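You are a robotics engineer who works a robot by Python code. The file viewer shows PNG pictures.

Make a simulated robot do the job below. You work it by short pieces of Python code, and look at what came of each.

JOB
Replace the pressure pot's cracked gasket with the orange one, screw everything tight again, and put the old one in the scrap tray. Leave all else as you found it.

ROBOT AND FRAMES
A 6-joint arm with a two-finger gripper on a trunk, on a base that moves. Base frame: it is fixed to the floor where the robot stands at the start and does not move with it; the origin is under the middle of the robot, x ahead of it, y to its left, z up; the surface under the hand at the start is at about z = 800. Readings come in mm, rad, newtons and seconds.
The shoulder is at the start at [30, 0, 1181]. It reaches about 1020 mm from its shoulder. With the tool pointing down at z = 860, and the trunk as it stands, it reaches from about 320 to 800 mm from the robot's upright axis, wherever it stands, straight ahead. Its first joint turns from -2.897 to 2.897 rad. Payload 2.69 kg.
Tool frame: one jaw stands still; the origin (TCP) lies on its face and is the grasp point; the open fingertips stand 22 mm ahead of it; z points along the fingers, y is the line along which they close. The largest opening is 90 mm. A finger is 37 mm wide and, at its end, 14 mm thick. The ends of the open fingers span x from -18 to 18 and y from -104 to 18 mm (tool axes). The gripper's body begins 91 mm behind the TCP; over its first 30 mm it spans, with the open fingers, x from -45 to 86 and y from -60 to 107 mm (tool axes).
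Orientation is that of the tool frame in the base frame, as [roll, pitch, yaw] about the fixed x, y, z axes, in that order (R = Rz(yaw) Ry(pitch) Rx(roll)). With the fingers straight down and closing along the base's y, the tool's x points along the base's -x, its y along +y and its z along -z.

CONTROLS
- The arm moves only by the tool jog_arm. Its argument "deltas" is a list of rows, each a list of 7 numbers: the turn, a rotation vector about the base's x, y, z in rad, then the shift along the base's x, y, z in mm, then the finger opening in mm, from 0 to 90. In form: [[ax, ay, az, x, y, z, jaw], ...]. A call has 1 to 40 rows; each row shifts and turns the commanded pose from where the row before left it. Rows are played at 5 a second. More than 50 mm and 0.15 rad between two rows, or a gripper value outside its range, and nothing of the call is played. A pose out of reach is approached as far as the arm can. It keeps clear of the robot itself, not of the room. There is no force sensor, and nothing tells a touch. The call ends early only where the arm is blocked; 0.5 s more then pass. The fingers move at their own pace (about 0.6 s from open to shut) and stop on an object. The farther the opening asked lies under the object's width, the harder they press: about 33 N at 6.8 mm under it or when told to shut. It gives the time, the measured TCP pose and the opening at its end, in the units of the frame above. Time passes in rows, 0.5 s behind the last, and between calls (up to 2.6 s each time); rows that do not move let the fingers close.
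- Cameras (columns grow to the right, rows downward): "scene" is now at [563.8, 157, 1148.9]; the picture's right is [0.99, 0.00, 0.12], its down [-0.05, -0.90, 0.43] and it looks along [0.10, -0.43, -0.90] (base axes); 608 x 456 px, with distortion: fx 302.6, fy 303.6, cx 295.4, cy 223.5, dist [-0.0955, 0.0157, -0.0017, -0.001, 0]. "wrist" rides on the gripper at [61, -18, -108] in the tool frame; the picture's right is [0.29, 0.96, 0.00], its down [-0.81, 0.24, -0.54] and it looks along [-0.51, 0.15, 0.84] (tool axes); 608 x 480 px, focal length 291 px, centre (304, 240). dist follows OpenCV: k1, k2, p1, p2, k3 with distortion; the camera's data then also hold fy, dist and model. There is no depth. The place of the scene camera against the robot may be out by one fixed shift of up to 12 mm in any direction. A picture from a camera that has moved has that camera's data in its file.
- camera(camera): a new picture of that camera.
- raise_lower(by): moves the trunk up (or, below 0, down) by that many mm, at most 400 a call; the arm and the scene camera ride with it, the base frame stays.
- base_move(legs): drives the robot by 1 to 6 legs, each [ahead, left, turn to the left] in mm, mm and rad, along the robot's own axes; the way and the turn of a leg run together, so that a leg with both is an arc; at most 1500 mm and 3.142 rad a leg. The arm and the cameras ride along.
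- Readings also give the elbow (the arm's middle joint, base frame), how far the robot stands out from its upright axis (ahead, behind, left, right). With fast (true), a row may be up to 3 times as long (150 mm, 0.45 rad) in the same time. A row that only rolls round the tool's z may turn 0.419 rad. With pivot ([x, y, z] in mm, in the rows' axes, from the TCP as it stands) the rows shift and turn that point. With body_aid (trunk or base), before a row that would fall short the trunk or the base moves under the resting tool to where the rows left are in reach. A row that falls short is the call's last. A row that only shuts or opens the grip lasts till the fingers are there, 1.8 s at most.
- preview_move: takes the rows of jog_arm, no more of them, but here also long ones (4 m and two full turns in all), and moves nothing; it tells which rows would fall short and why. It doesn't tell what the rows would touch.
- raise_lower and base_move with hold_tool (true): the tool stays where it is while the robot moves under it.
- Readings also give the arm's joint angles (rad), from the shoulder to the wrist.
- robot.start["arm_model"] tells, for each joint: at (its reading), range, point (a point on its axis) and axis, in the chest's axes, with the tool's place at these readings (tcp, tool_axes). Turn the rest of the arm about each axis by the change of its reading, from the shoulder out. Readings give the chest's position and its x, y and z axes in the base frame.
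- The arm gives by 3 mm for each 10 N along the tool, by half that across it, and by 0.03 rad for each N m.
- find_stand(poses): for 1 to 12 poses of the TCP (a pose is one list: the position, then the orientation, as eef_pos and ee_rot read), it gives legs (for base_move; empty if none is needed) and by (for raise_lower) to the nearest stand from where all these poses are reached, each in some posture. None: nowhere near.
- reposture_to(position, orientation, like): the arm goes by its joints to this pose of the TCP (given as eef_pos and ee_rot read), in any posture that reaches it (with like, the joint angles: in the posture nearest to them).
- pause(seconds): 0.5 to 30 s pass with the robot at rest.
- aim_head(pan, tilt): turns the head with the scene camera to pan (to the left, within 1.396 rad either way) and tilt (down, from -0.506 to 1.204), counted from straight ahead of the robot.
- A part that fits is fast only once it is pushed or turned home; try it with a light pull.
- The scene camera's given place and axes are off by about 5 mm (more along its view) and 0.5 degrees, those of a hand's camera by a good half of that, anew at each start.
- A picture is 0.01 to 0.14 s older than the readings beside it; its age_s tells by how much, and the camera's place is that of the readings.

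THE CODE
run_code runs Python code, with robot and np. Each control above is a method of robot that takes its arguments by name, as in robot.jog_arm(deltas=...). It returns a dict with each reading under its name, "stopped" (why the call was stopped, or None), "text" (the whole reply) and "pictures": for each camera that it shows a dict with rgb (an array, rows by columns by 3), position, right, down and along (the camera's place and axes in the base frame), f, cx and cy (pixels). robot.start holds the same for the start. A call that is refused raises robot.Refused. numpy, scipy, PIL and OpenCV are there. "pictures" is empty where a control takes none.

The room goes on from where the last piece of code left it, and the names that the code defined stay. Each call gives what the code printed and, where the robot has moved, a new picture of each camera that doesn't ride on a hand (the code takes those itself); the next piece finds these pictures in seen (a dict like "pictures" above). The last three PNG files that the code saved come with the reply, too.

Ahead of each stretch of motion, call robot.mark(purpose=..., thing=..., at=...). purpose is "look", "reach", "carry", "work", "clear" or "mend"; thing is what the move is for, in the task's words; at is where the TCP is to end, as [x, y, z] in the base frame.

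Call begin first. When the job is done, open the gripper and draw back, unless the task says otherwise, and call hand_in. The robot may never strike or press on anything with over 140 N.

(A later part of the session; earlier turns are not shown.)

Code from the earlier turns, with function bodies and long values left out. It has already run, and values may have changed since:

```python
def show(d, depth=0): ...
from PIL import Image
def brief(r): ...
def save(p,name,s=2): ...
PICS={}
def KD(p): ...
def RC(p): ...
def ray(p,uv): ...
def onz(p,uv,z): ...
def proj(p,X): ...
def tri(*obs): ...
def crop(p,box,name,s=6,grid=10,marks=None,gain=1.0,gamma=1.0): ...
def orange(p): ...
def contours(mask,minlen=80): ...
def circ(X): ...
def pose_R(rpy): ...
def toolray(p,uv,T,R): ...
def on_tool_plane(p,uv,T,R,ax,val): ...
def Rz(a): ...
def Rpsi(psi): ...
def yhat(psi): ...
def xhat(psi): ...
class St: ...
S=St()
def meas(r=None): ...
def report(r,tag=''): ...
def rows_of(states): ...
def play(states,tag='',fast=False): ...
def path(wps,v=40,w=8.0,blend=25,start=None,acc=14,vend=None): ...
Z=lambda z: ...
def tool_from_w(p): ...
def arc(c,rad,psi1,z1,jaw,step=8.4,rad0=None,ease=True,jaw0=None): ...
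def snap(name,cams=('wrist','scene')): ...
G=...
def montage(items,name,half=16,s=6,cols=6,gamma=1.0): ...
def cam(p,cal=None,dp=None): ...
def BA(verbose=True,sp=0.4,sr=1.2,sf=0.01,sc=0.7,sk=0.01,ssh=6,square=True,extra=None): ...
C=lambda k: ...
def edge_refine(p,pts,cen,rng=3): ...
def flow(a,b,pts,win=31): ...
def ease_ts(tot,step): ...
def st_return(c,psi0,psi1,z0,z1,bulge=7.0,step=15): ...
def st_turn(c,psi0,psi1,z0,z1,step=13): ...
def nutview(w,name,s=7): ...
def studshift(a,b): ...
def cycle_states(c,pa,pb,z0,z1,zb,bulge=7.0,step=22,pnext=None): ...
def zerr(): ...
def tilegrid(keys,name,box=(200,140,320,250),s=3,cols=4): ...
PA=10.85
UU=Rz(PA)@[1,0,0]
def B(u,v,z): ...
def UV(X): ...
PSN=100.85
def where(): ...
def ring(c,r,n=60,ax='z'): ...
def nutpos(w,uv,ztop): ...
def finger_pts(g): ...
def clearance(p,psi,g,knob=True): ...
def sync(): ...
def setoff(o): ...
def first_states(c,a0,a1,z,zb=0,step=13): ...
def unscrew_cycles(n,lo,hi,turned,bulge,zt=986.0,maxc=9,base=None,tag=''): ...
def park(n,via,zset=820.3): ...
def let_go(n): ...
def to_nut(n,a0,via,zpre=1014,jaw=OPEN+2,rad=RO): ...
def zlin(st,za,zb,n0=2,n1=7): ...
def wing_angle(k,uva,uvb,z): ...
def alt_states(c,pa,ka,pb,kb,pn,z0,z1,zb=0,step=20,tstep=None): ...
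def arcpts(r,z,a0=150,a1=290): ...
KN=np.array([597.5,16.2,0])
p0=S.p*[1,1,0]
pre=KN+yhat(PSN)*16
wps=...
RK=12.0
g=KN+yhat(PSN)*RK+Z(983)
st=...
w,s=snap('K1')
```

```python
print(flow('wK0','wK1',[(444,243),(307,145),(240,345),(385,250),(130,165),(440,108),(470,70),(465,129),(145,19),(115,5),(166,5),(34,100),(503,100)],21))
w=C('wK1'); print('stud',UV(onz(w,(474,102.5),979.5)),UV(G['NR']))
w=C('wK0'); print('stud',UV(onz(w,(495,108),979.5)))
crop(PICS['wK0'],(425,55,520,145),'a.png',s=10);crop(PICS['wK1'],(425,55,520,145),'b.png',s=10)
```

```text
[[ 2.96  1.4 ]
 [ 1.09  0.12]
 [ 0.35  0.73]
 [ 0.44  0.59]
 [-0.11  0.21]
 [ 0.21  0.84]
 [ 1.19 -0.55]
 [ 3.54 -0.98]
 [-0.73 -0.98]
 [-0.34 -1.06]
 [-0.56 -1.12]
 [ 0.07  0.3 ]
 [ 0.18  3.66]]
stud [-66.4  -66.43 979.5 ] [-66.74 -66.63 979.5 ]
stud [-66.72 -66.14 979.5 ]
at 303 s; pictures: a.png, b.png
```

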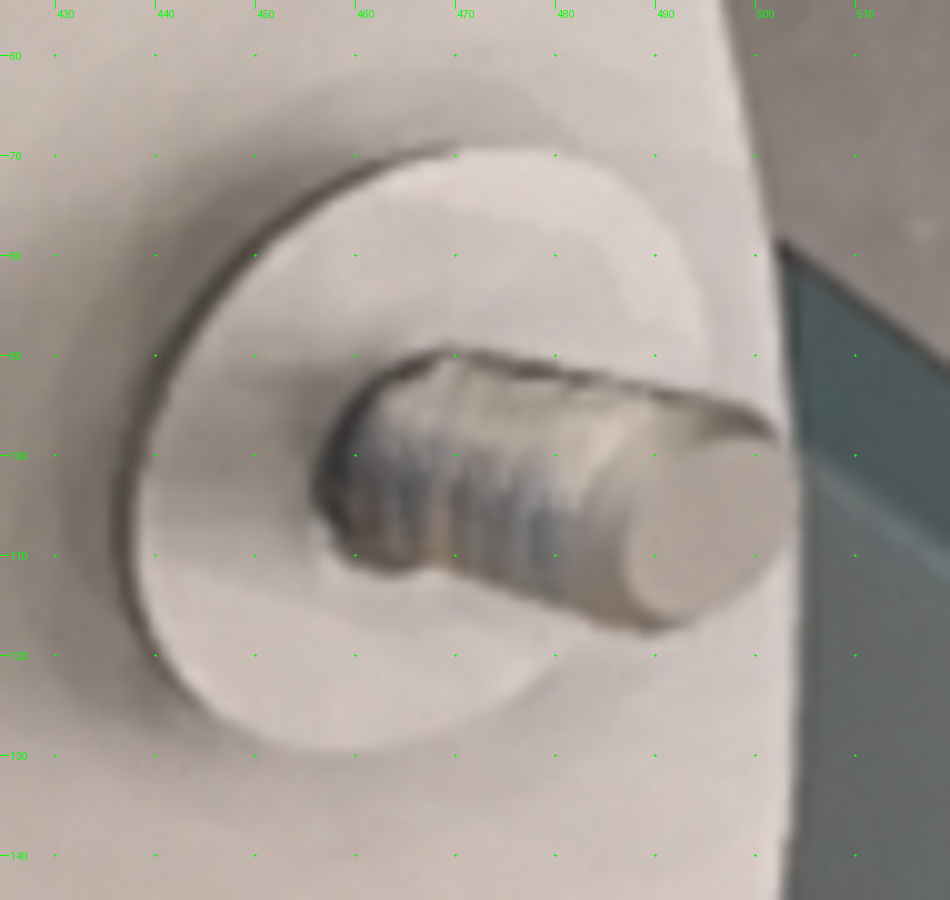

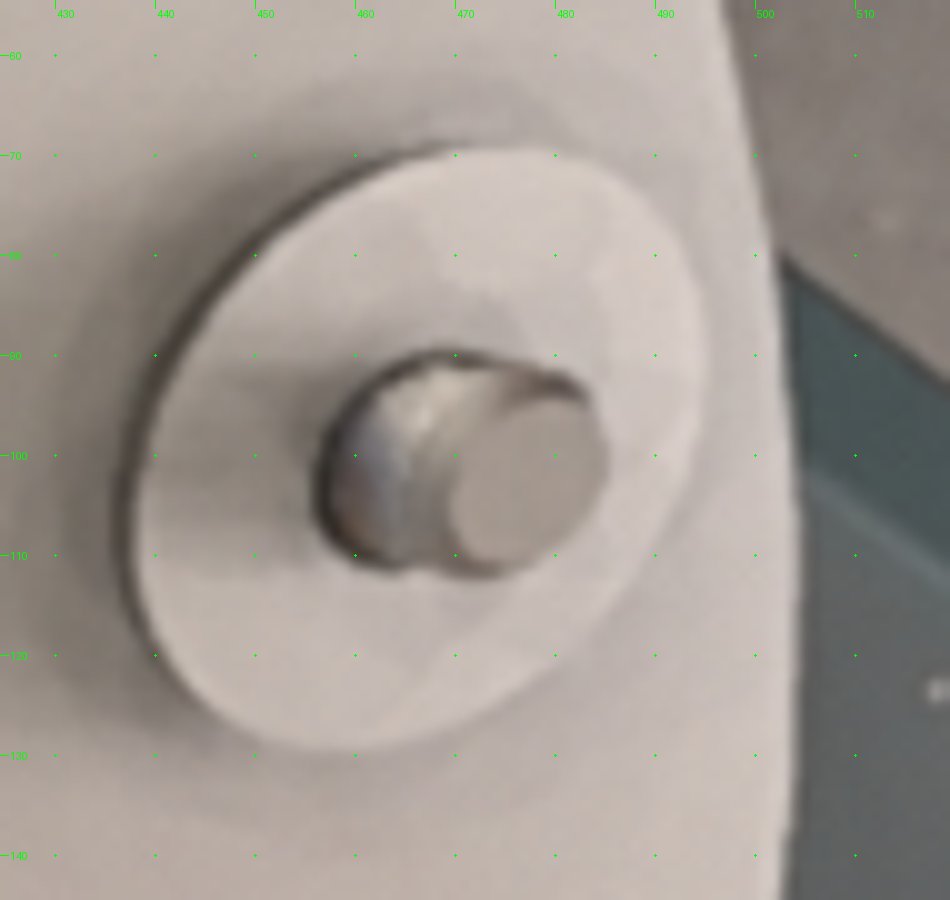

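```python
play(path([(S.p+np.array([0.6,0.4,30]),PSN,0)],v=4,acc=3),'lift42'); w,s=snap('K2'); save(w,'a.png')
print(flow('wK0','wK2',[(444,243),(307,145),(240,345),(385,250),(130,165),(440,108),(470,70),(145,19),(34,100)],21))
```

```text
lift42 t=305.3 cmd=[ 586.31   14.34 1025.  ] psi=100.8 | meas=[ 585.7   14.8 1027.6] d=[-0.61  0.46  2.6 ] dpsi=0.25 lean=[-0.25 -0.11] gap=22.7 q7=-1.737 stop=None
  snap K2 T [ 586.29   14.87 1026.59] d [-0.02  0.53  1.59] lean [-0.05 -0.04]
[[ 3.1   2.06]
 [ 1.56  0.23]
 [ 0.43  0.81]
 [ 0.51  0.73]
 [-0.05  0.22]
 [ 1.31 -7.89]
 [ 1.91 -0.33]
 [ 0.55 -0.81]
 [ 0.06  0.38]]
at 305 s; pictures: scene, a.png
```

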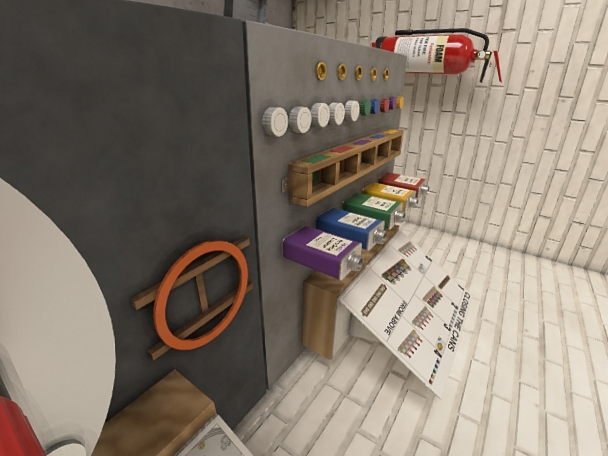

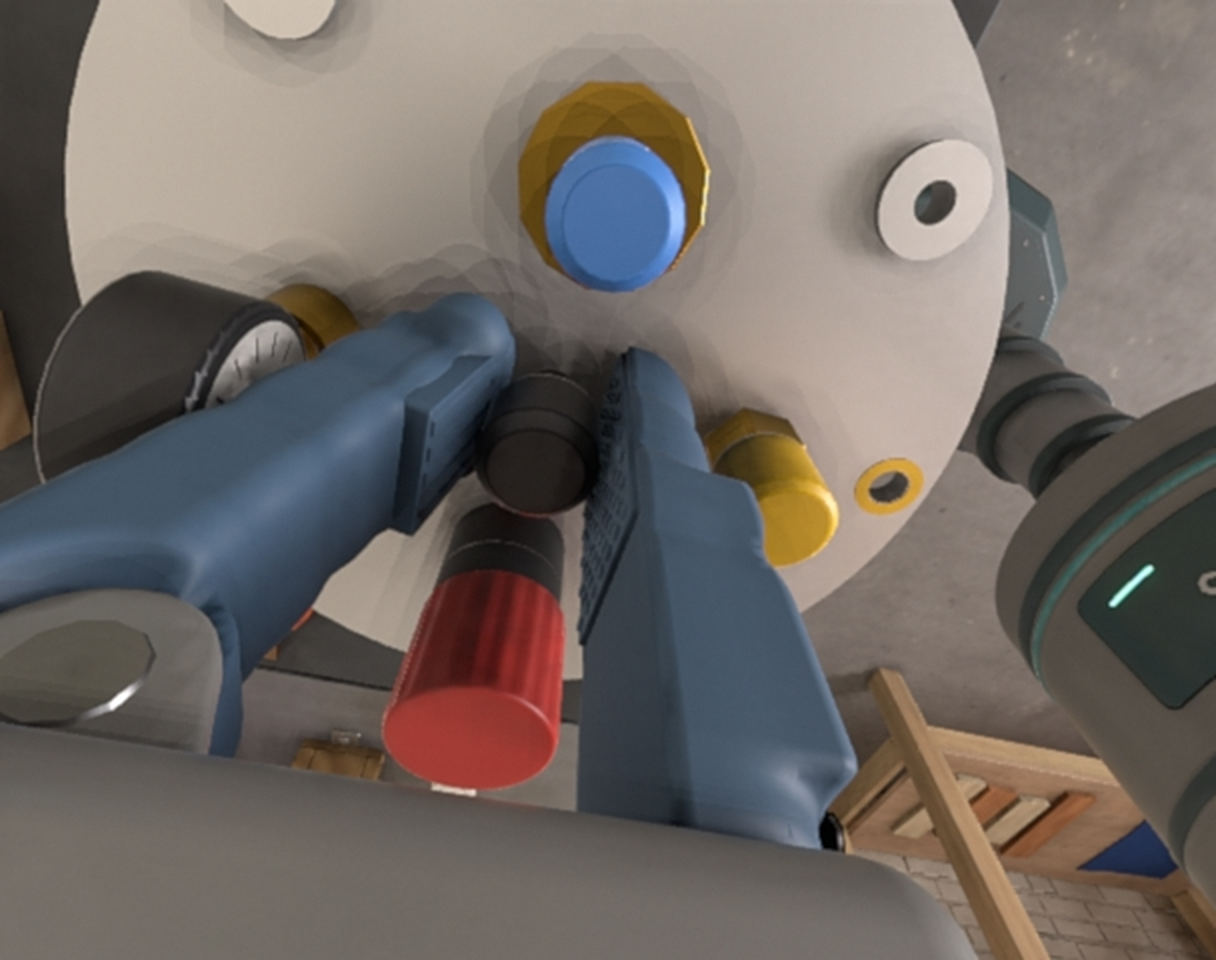

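```python
LSPOT=B(-124,290,0); PL=PA
tgt=LSPOT+yhat(PL)*RK
robot.mark(purpose='carry',thing='lid of the pressure pot',at=[float(v) for v in tgt+Z(828)])
p0=S.p*[1,1,0]
wps=[(p0+Z(1190),PSN,0),(tgt+Z(1185),PL,0),(tgt+Z(1010),PL,0)]
st=path(wps,v=28,w=6.5,blend=45,acc=5)
# where the tube's tip goes
tip=np.array([p-yhat(a)*RK+xhat(a)*52.4-Z(190) for p,a,j in st]); print(UV(tip).round(0))
print(robot.preview_move(deltas=rows_of(st))['text'],len(st))
```

```text
[[   1.  -52.  839.]
 [   1.  -52.  849.]
 [   1.  -52.  863.]
 [   1.  -52.  882.]
 [   1.  -52.  906.]
 [   1.  -52.  933.]
 [   1.  -52.  961.]
 [  -4.  -45.  987.]
 [ -17.  -26.  999.]
 [ -31.   -4.  999.]
 [ -45.   18.  999.]
 [ -59.   40.  998.]
 [ -73.   64.  998.]
 [ -86.   88.  998.]
 [-100.  112.  997.]
 [-112.  137.  997.]
 [-125.  163.  997.]
 [-137.  189.  996.]
 [-148.  215.  996.]
 [-159.  242.  996.]
 [-169.  269.  991.]
 [-176.  287.  969.]
 [-176.  290.  942.]
 [-176.  290.  914.]
 [-176.  290.  887.]
 [-176.  290.  864.]
 [-176.  290.  846.]
 [-176.  290.  832.]
 [-176.  290.  824.]
 [-176.  290.  820.]]
every row is in reach 30
at 305 s; pictures: scene
```

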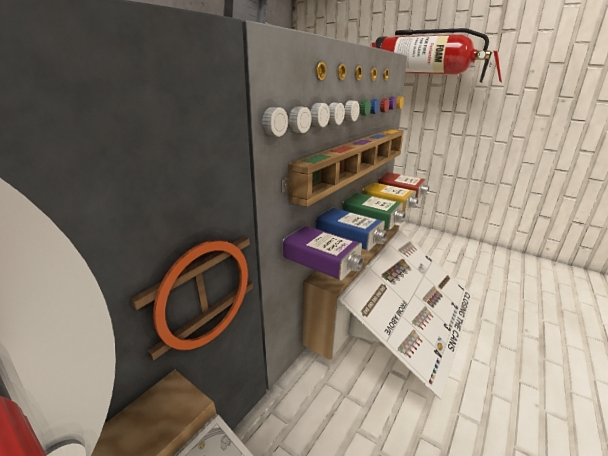

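```python
play(st,'carry lid'); w,s=snap('K3')
crop(w,(0,0,608,480),'a.png',s=2,grid=0,marks=proj(cam(w),np.array([B(-159.5-2.78*v/1000,v,790.5) for v in range(0,420,10)])))
```

```text
carry lid t=312.3 cmd=[ 418.77  289.36 1010.  ] psi=10.8 | meas=[ 419.4  290.7 1012.8] d=[0.63 1.34 2.8 ] dpsi=0.47 lean=[-0.09 -0.11] gap=22.7 q7=0.442 stop=None
  snap K3 T [ 418.9   290.52 1011.96] d [0.13 1.16 1.96] lean [-0.24 -0.19]
at 312 s; pictures: scene, a.png
```

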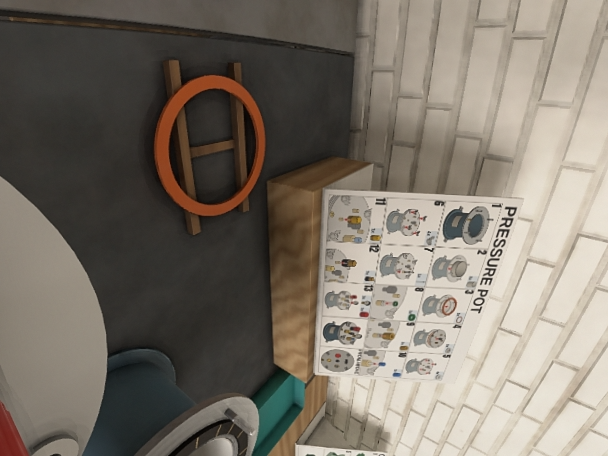

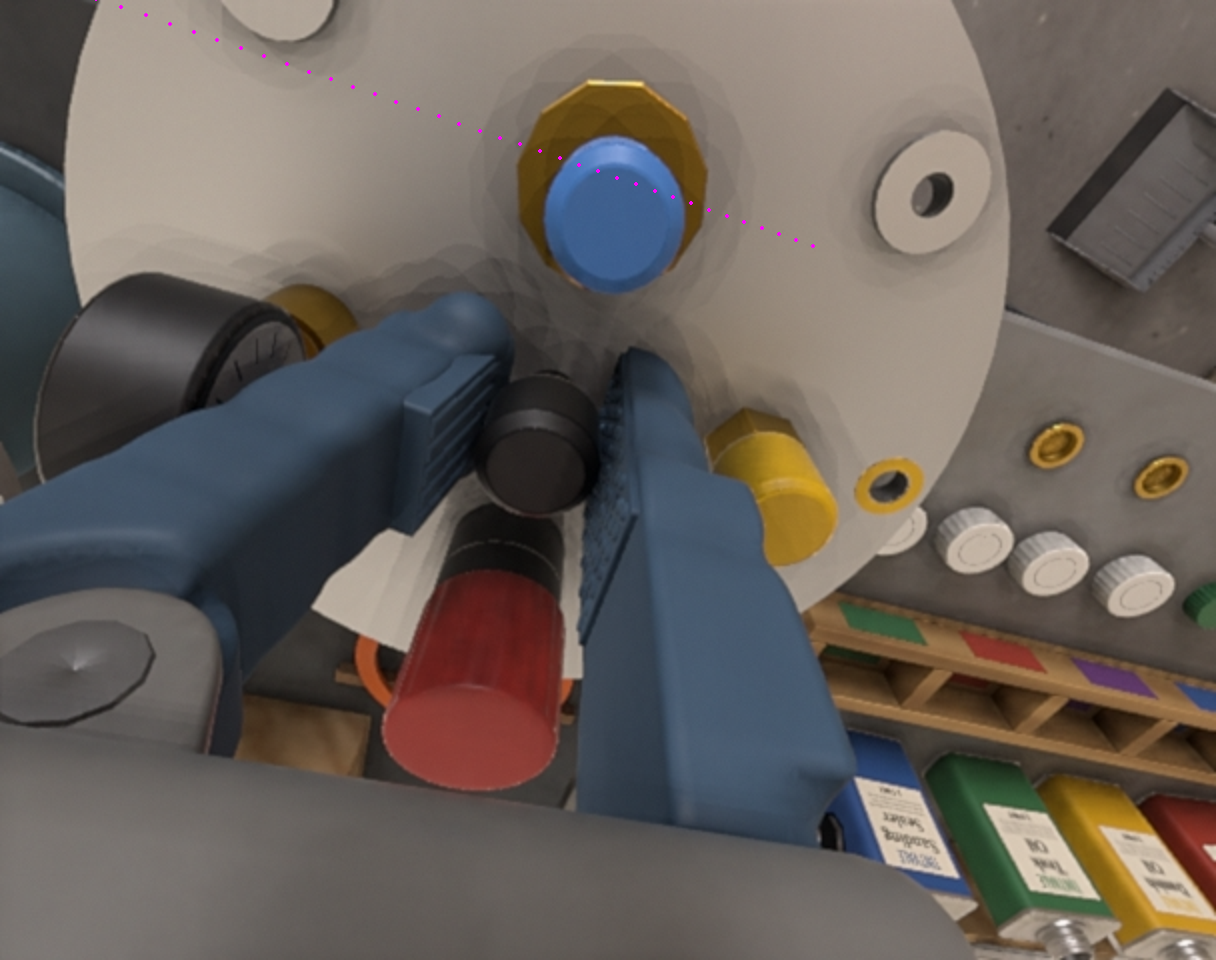

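```python
sync()
play(path([(np.r_[tgt[:2],842],PL,0)],v=20,acc=3),'lower lid'); w,s=snap('K4')
crop(w,(0,0,608,480),'a.png',s=2,grid=0,marks=proj(cam(w),np.array([B(-159.5-2.78*v/1000,v,790.5) for v in range(0,420,10)])))
M=Image.new('RGB',(4*400,400))
for i,k in enumerate(['wK0','wK2','wK3','wK4']): M.paste(crop(PICS[k],(425,60,505,140),None,s=5),(400*i,0))
M.save('b.png')
```

```text
sync [0.38 1.25 1.93] off [ 0.68 -2.31  6.32]
lower lid t=315.7 cmd=[418.77 289.36 842.  ] psi=10.8 | meas=[420.1 288.4 842.1] d=[ 1.33 -0.96  0.1 ] dpsi=0.47 lean=[-0.09 -0.11] gap=22.7 q7=0.438 stop=None
  snap K4 T [420.13 288.   840.58] d [ 1.36 -1.36 -1.42] lean [-0.12 -0.21]
at 316 s; pictures: scene, a.png, b.png
```

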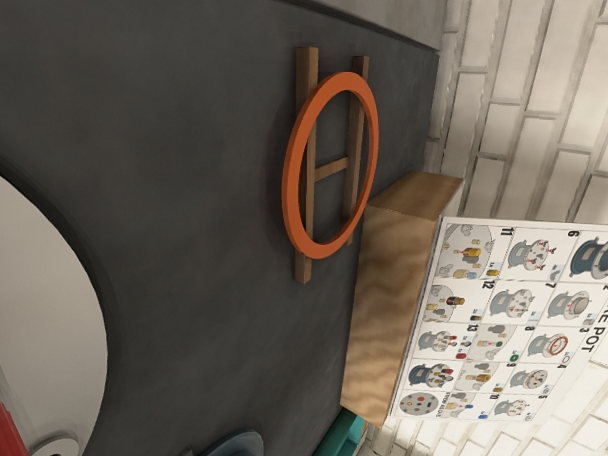

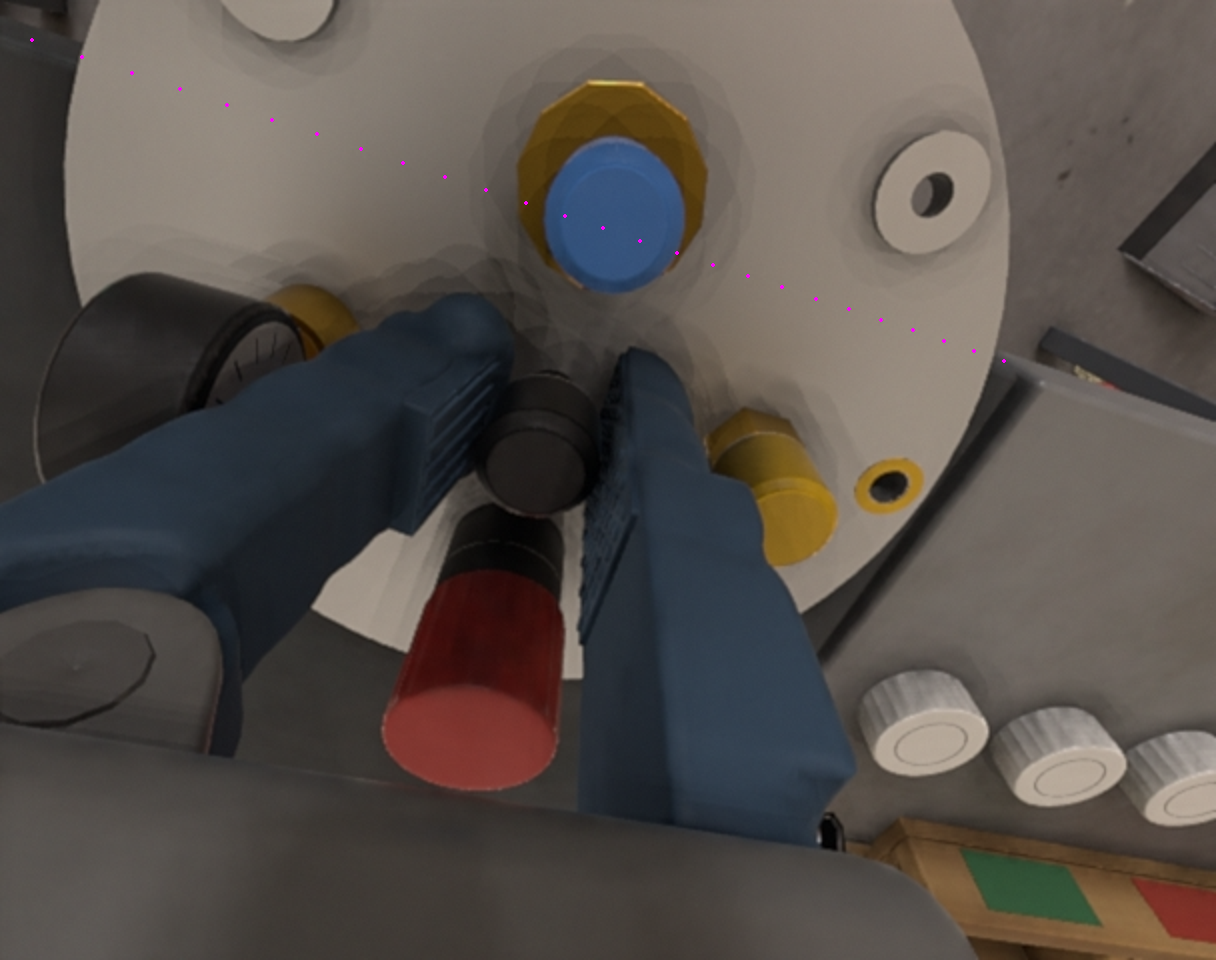

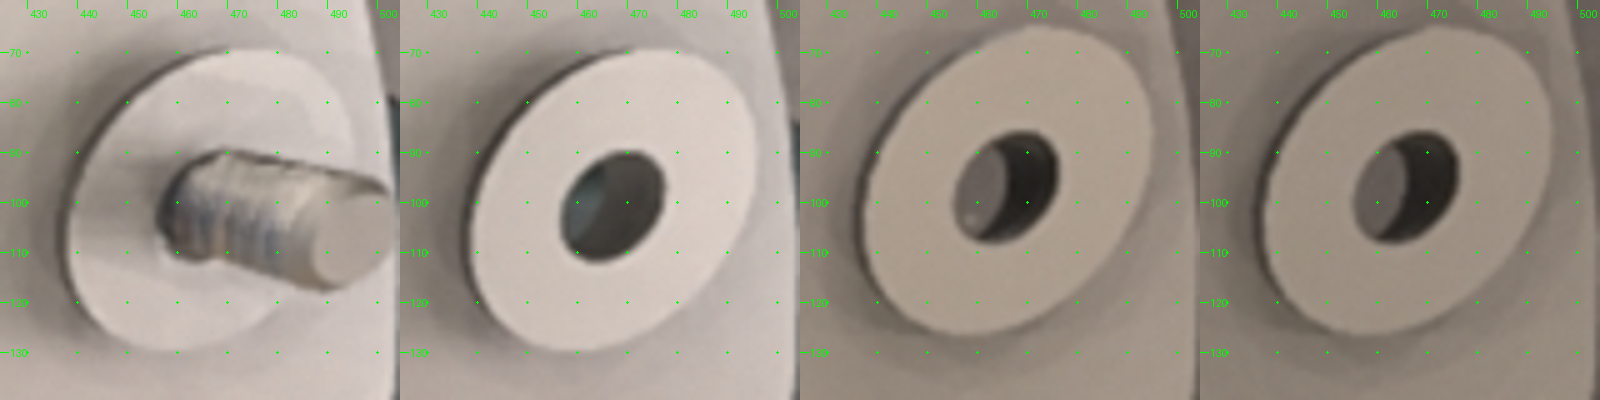

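```python
sync()
play(path([(np.r_[S.p[:2],826.0],PL,0)],v=4,acc=2),'set lid'); w,s=snap('K5'); save(w,'a.png')
print(flow('wK4','wK5',[(444,243),(307,145),(240,345),(385,250),(130,165),(466,97),(145,19),(34,100)],21))
```

```text
sync [ 1.35 -1.16 -1.11] off [ 2.03 -3.47  5.21]
set lid t=317.0 cmd=[420.12 288.2  826.  ] psi=10.8 | meas=[418.4 287.8 830.5] d=[-1.72 -0.4   4.5 ] dpsi=0.47 lean=[-0.01  0.03] gap=22.7 q7=0.436 stop=None
  snap K5 T [418.31 287.71 829.78] d [-1.81 -0.49  3.78] lean [-0.03  0.02]
[[  0.02   0.19]
 [-32.1   -0.18]
 [ -2.62  -2.03]
 [ -2.5   -5.37]
 [ -0.24  -0.48]
 [ -0.21   0.24]
 [350.72 -63.65]
 [ -0.15  -1.09]]
at 317 s; pictures: scene, a.png
```

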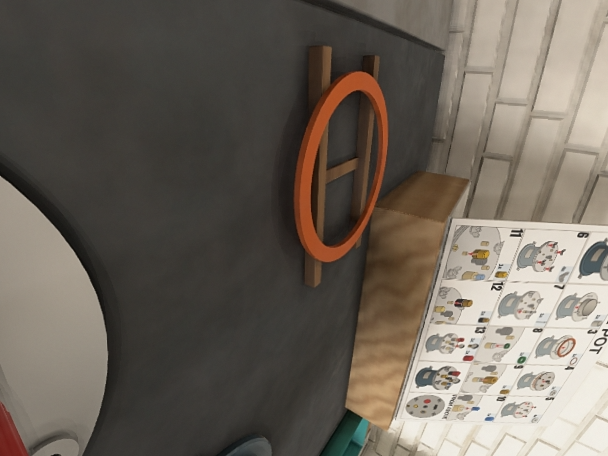

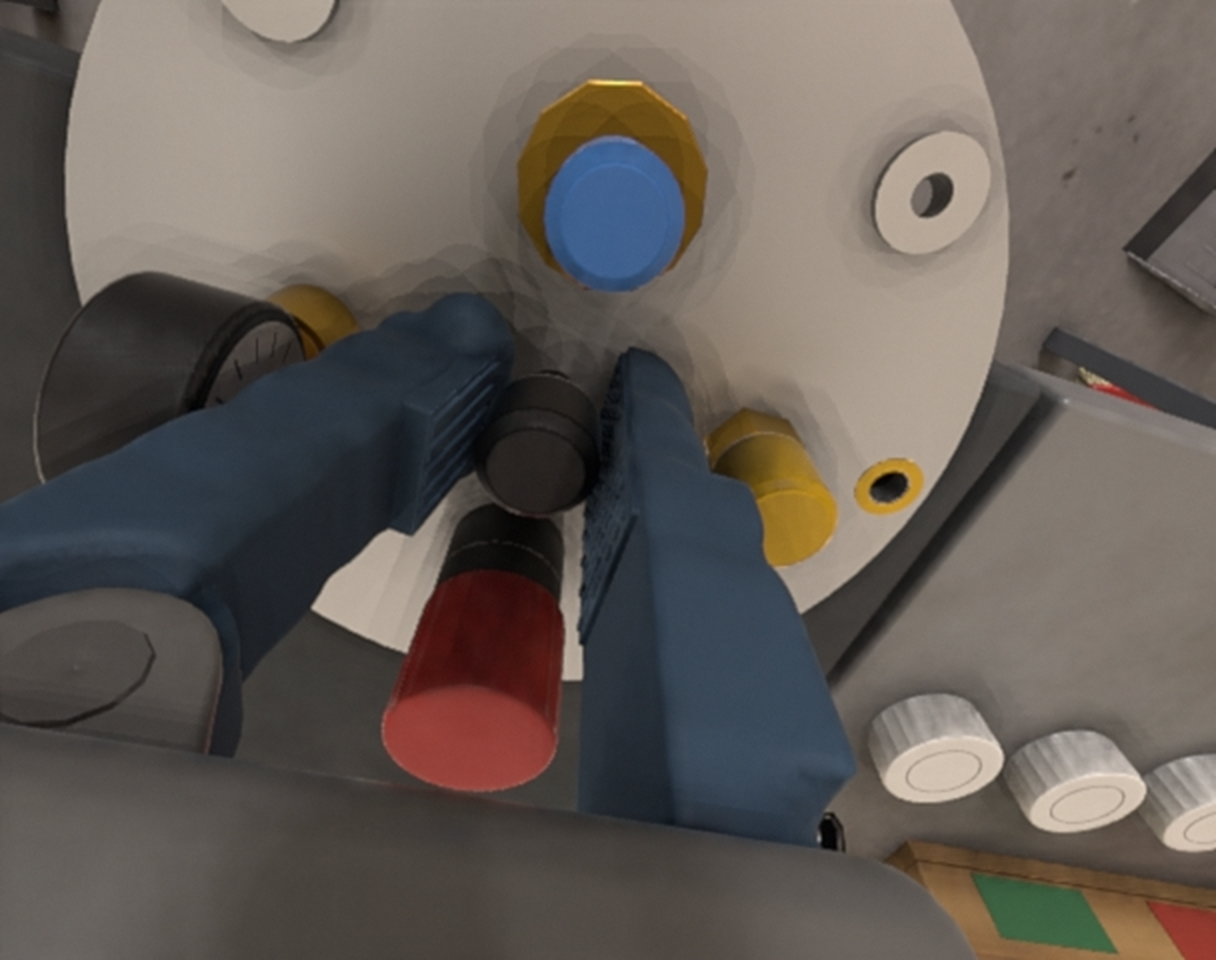

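```python
LIDSET=dict(T=where(),cmd=S.p.copy(),off=S.off.copy())
robot.mark(purpose='clear',thing='lid of the pressure pot',at=[float(v) for v in S.p+yhat(PL)*4+Z(85)])
p=S.p.copy()+np.array([-1.0,0,0])
play([(p+Z(2),PL,0),(p+Z(2.5),PL,28),(p+Z(2.5)+yhat(PL)*2,PL,31),(p+Z(3)+yhat(PL)*4,PL,31)],'open'); w,s=snap('K6'); save(w,'a.png')
```

```text
open t=318.3 cmd=[418.36 292.13 829.  ] psi=10.8 | meas=[417.2 292.5 829.7] d=[-1.16  0.37  0.7 ] dpsi=0.47 lean=[-0.01  0.03] gap=30.8 q7=0.445 stop=None
  snap K6 T [417.05 290.95 829.46] d [-1.31 -1.18  0.46] lean [ 0.03 -0.14]
at 318 s; pictures: scene, a.png
```

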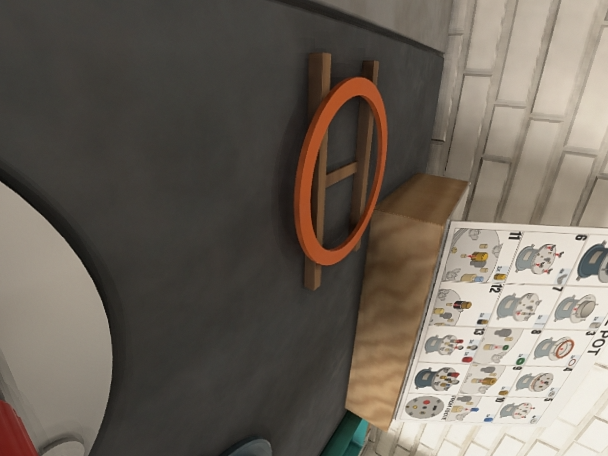

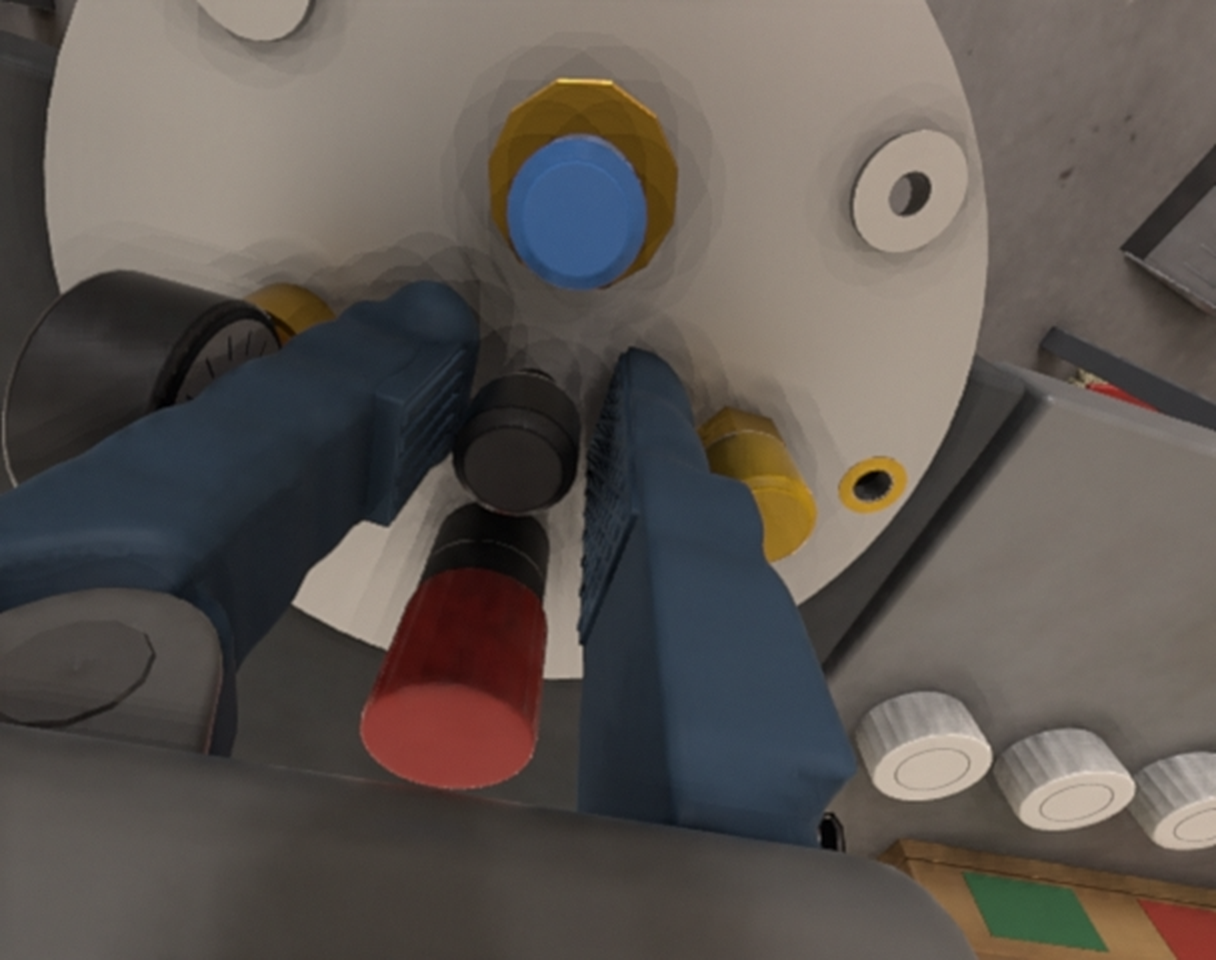

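```python
p=S.p.copy()-yhat(PL)*1.0
play(path([(p+Z(8),PL,32,6),(p+Z(110),PL,32)],v=25,acc=8,blend=4),'rise'); w,s=snap('K7'); save(w,'a.png')
robot.mark(purpose='reach',thing='cracked gasket',at=[float(v) for v in B(-80,0,966)])
setoff(np.array([-0.5,-2,3.5]))
st=path([(B(-120,270,1020),PL,36),(B(-85,60,1065),PL,40),(B(-80,10,1060),PL,40)],v=45,blend=50)
play(st,'to pot'); w,s=snap('G0'); save(w,'b.png'); save(s,'c.png')
```

```text
rise t=320.4 cmd=[418.55 291.15 939.  ] psi=10.8 | meas=[418.1 291.3 939.7] d=[-0.45  0.15  0.7 ] dpsi=0.47 lean=[-0.12  0.01] gap=31.9 q7=0.445 stop=None
  snap K7 T [417.89 290.41 938.83] d [-0.67 -0.74 -0.17] lean [-0.07 -0.18]
to pot t=323.6 cmd=[ 516.95   10.86 1060.  ] psi=10.8 | meas=[ 518.6   10.2 1060.8] d=[ 1.65 -0.66  0.8 ] dpsi=0.64 lean=[0.09 0.11] gap=39.9 q7=-0.18 stop=None
  snap G0 T [ 519.39    9.61 1060.25] d [ 2.44 -1.26  0.25] lean [ 0.18 -0.06]
at 324 s; pictures: scene, a.png, b.png, c.png
```

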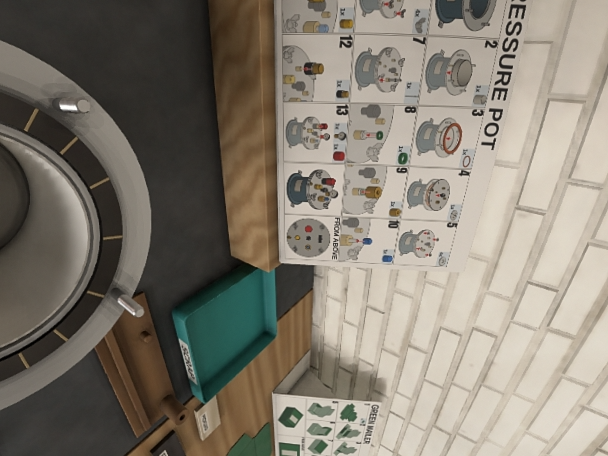

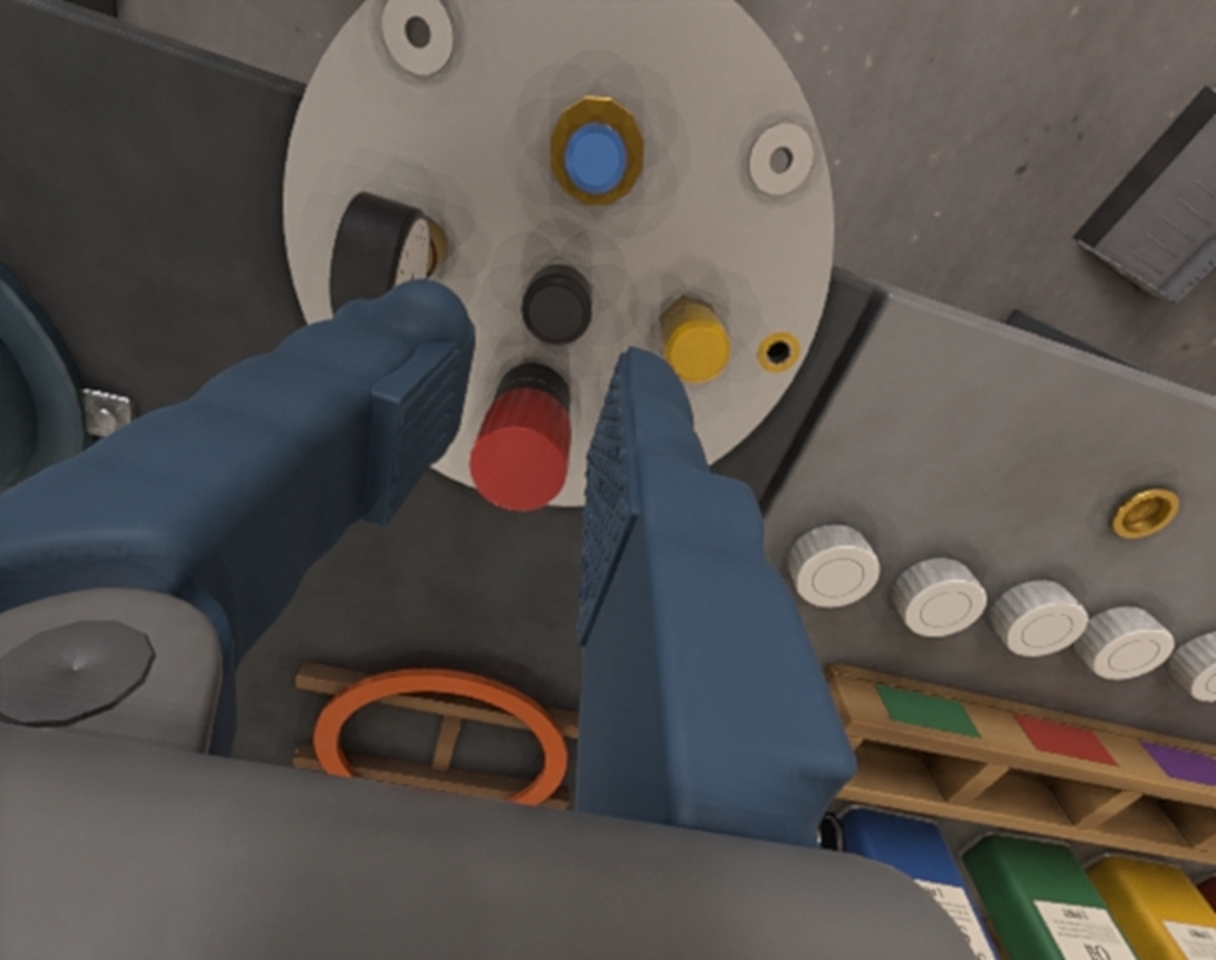

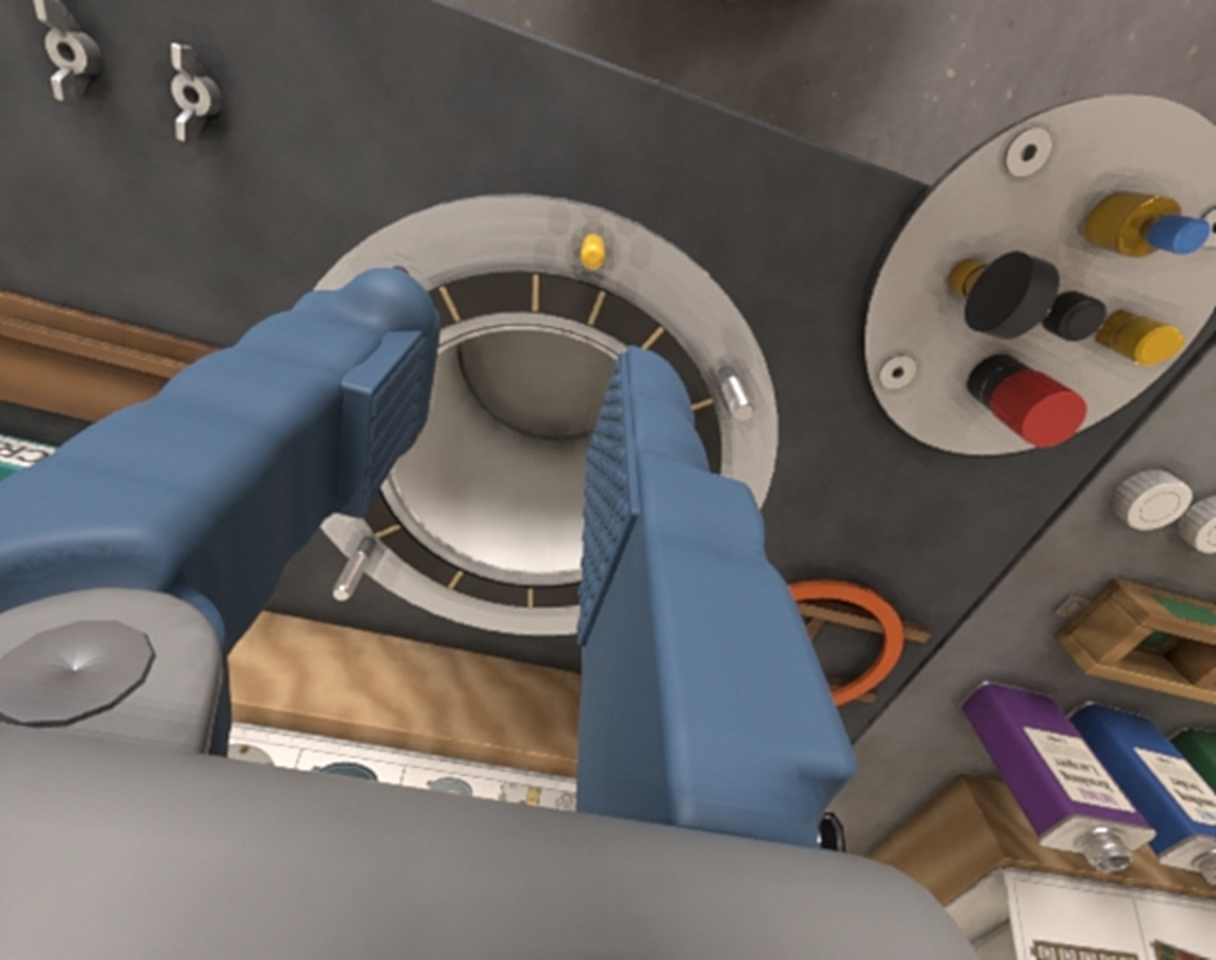

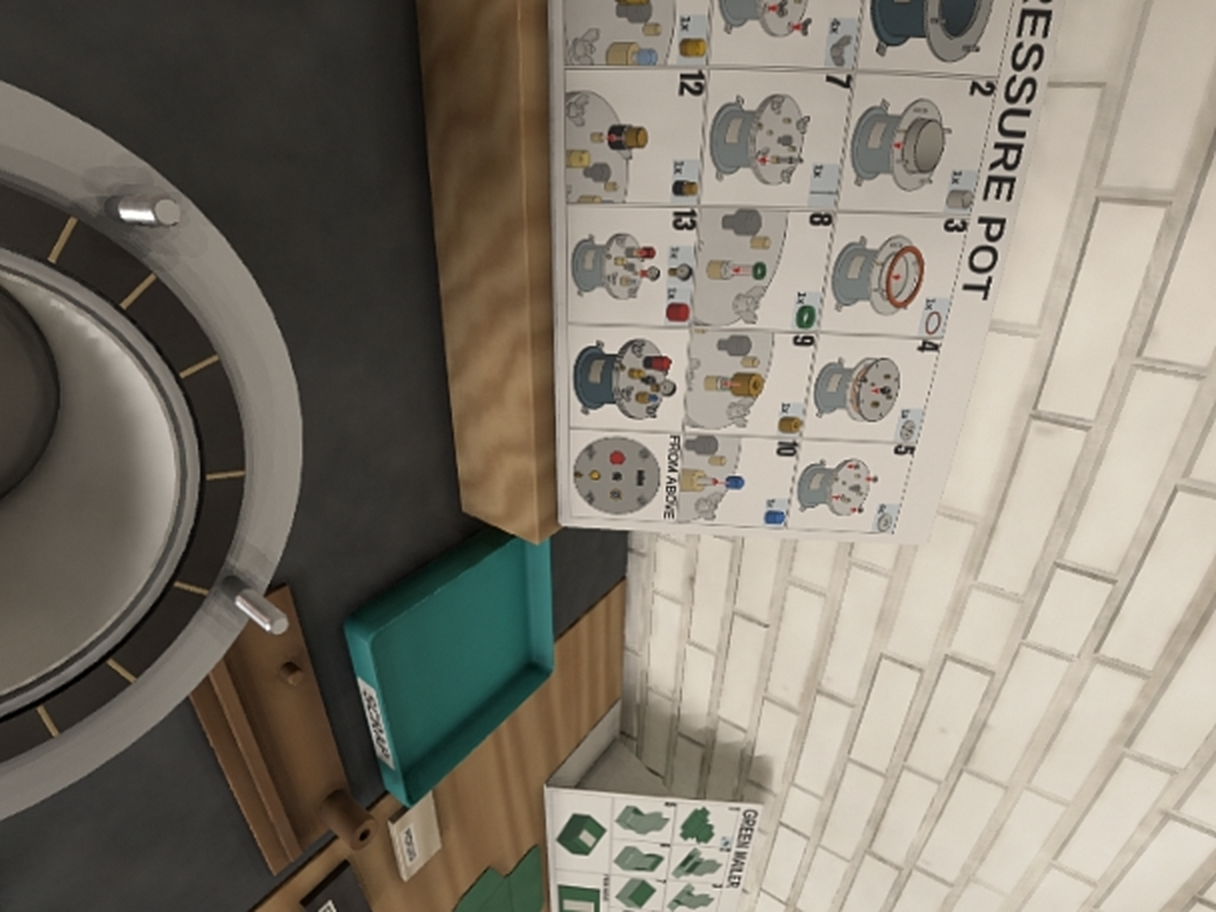

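```python
w,s=PICS['wG0'],PICS['sG0']
crop(w,(200,90,400,240),'a.png',s=7,gamma=0.75)
crop(w,(150,220,310,330),'b.png',s=8,gamma=0.75)
crop(s,(0,80,170,380),'c.png',s=5,gamma=0.75)
```

```text
at 324 s; pictures: a.png, b.png, c.png
```

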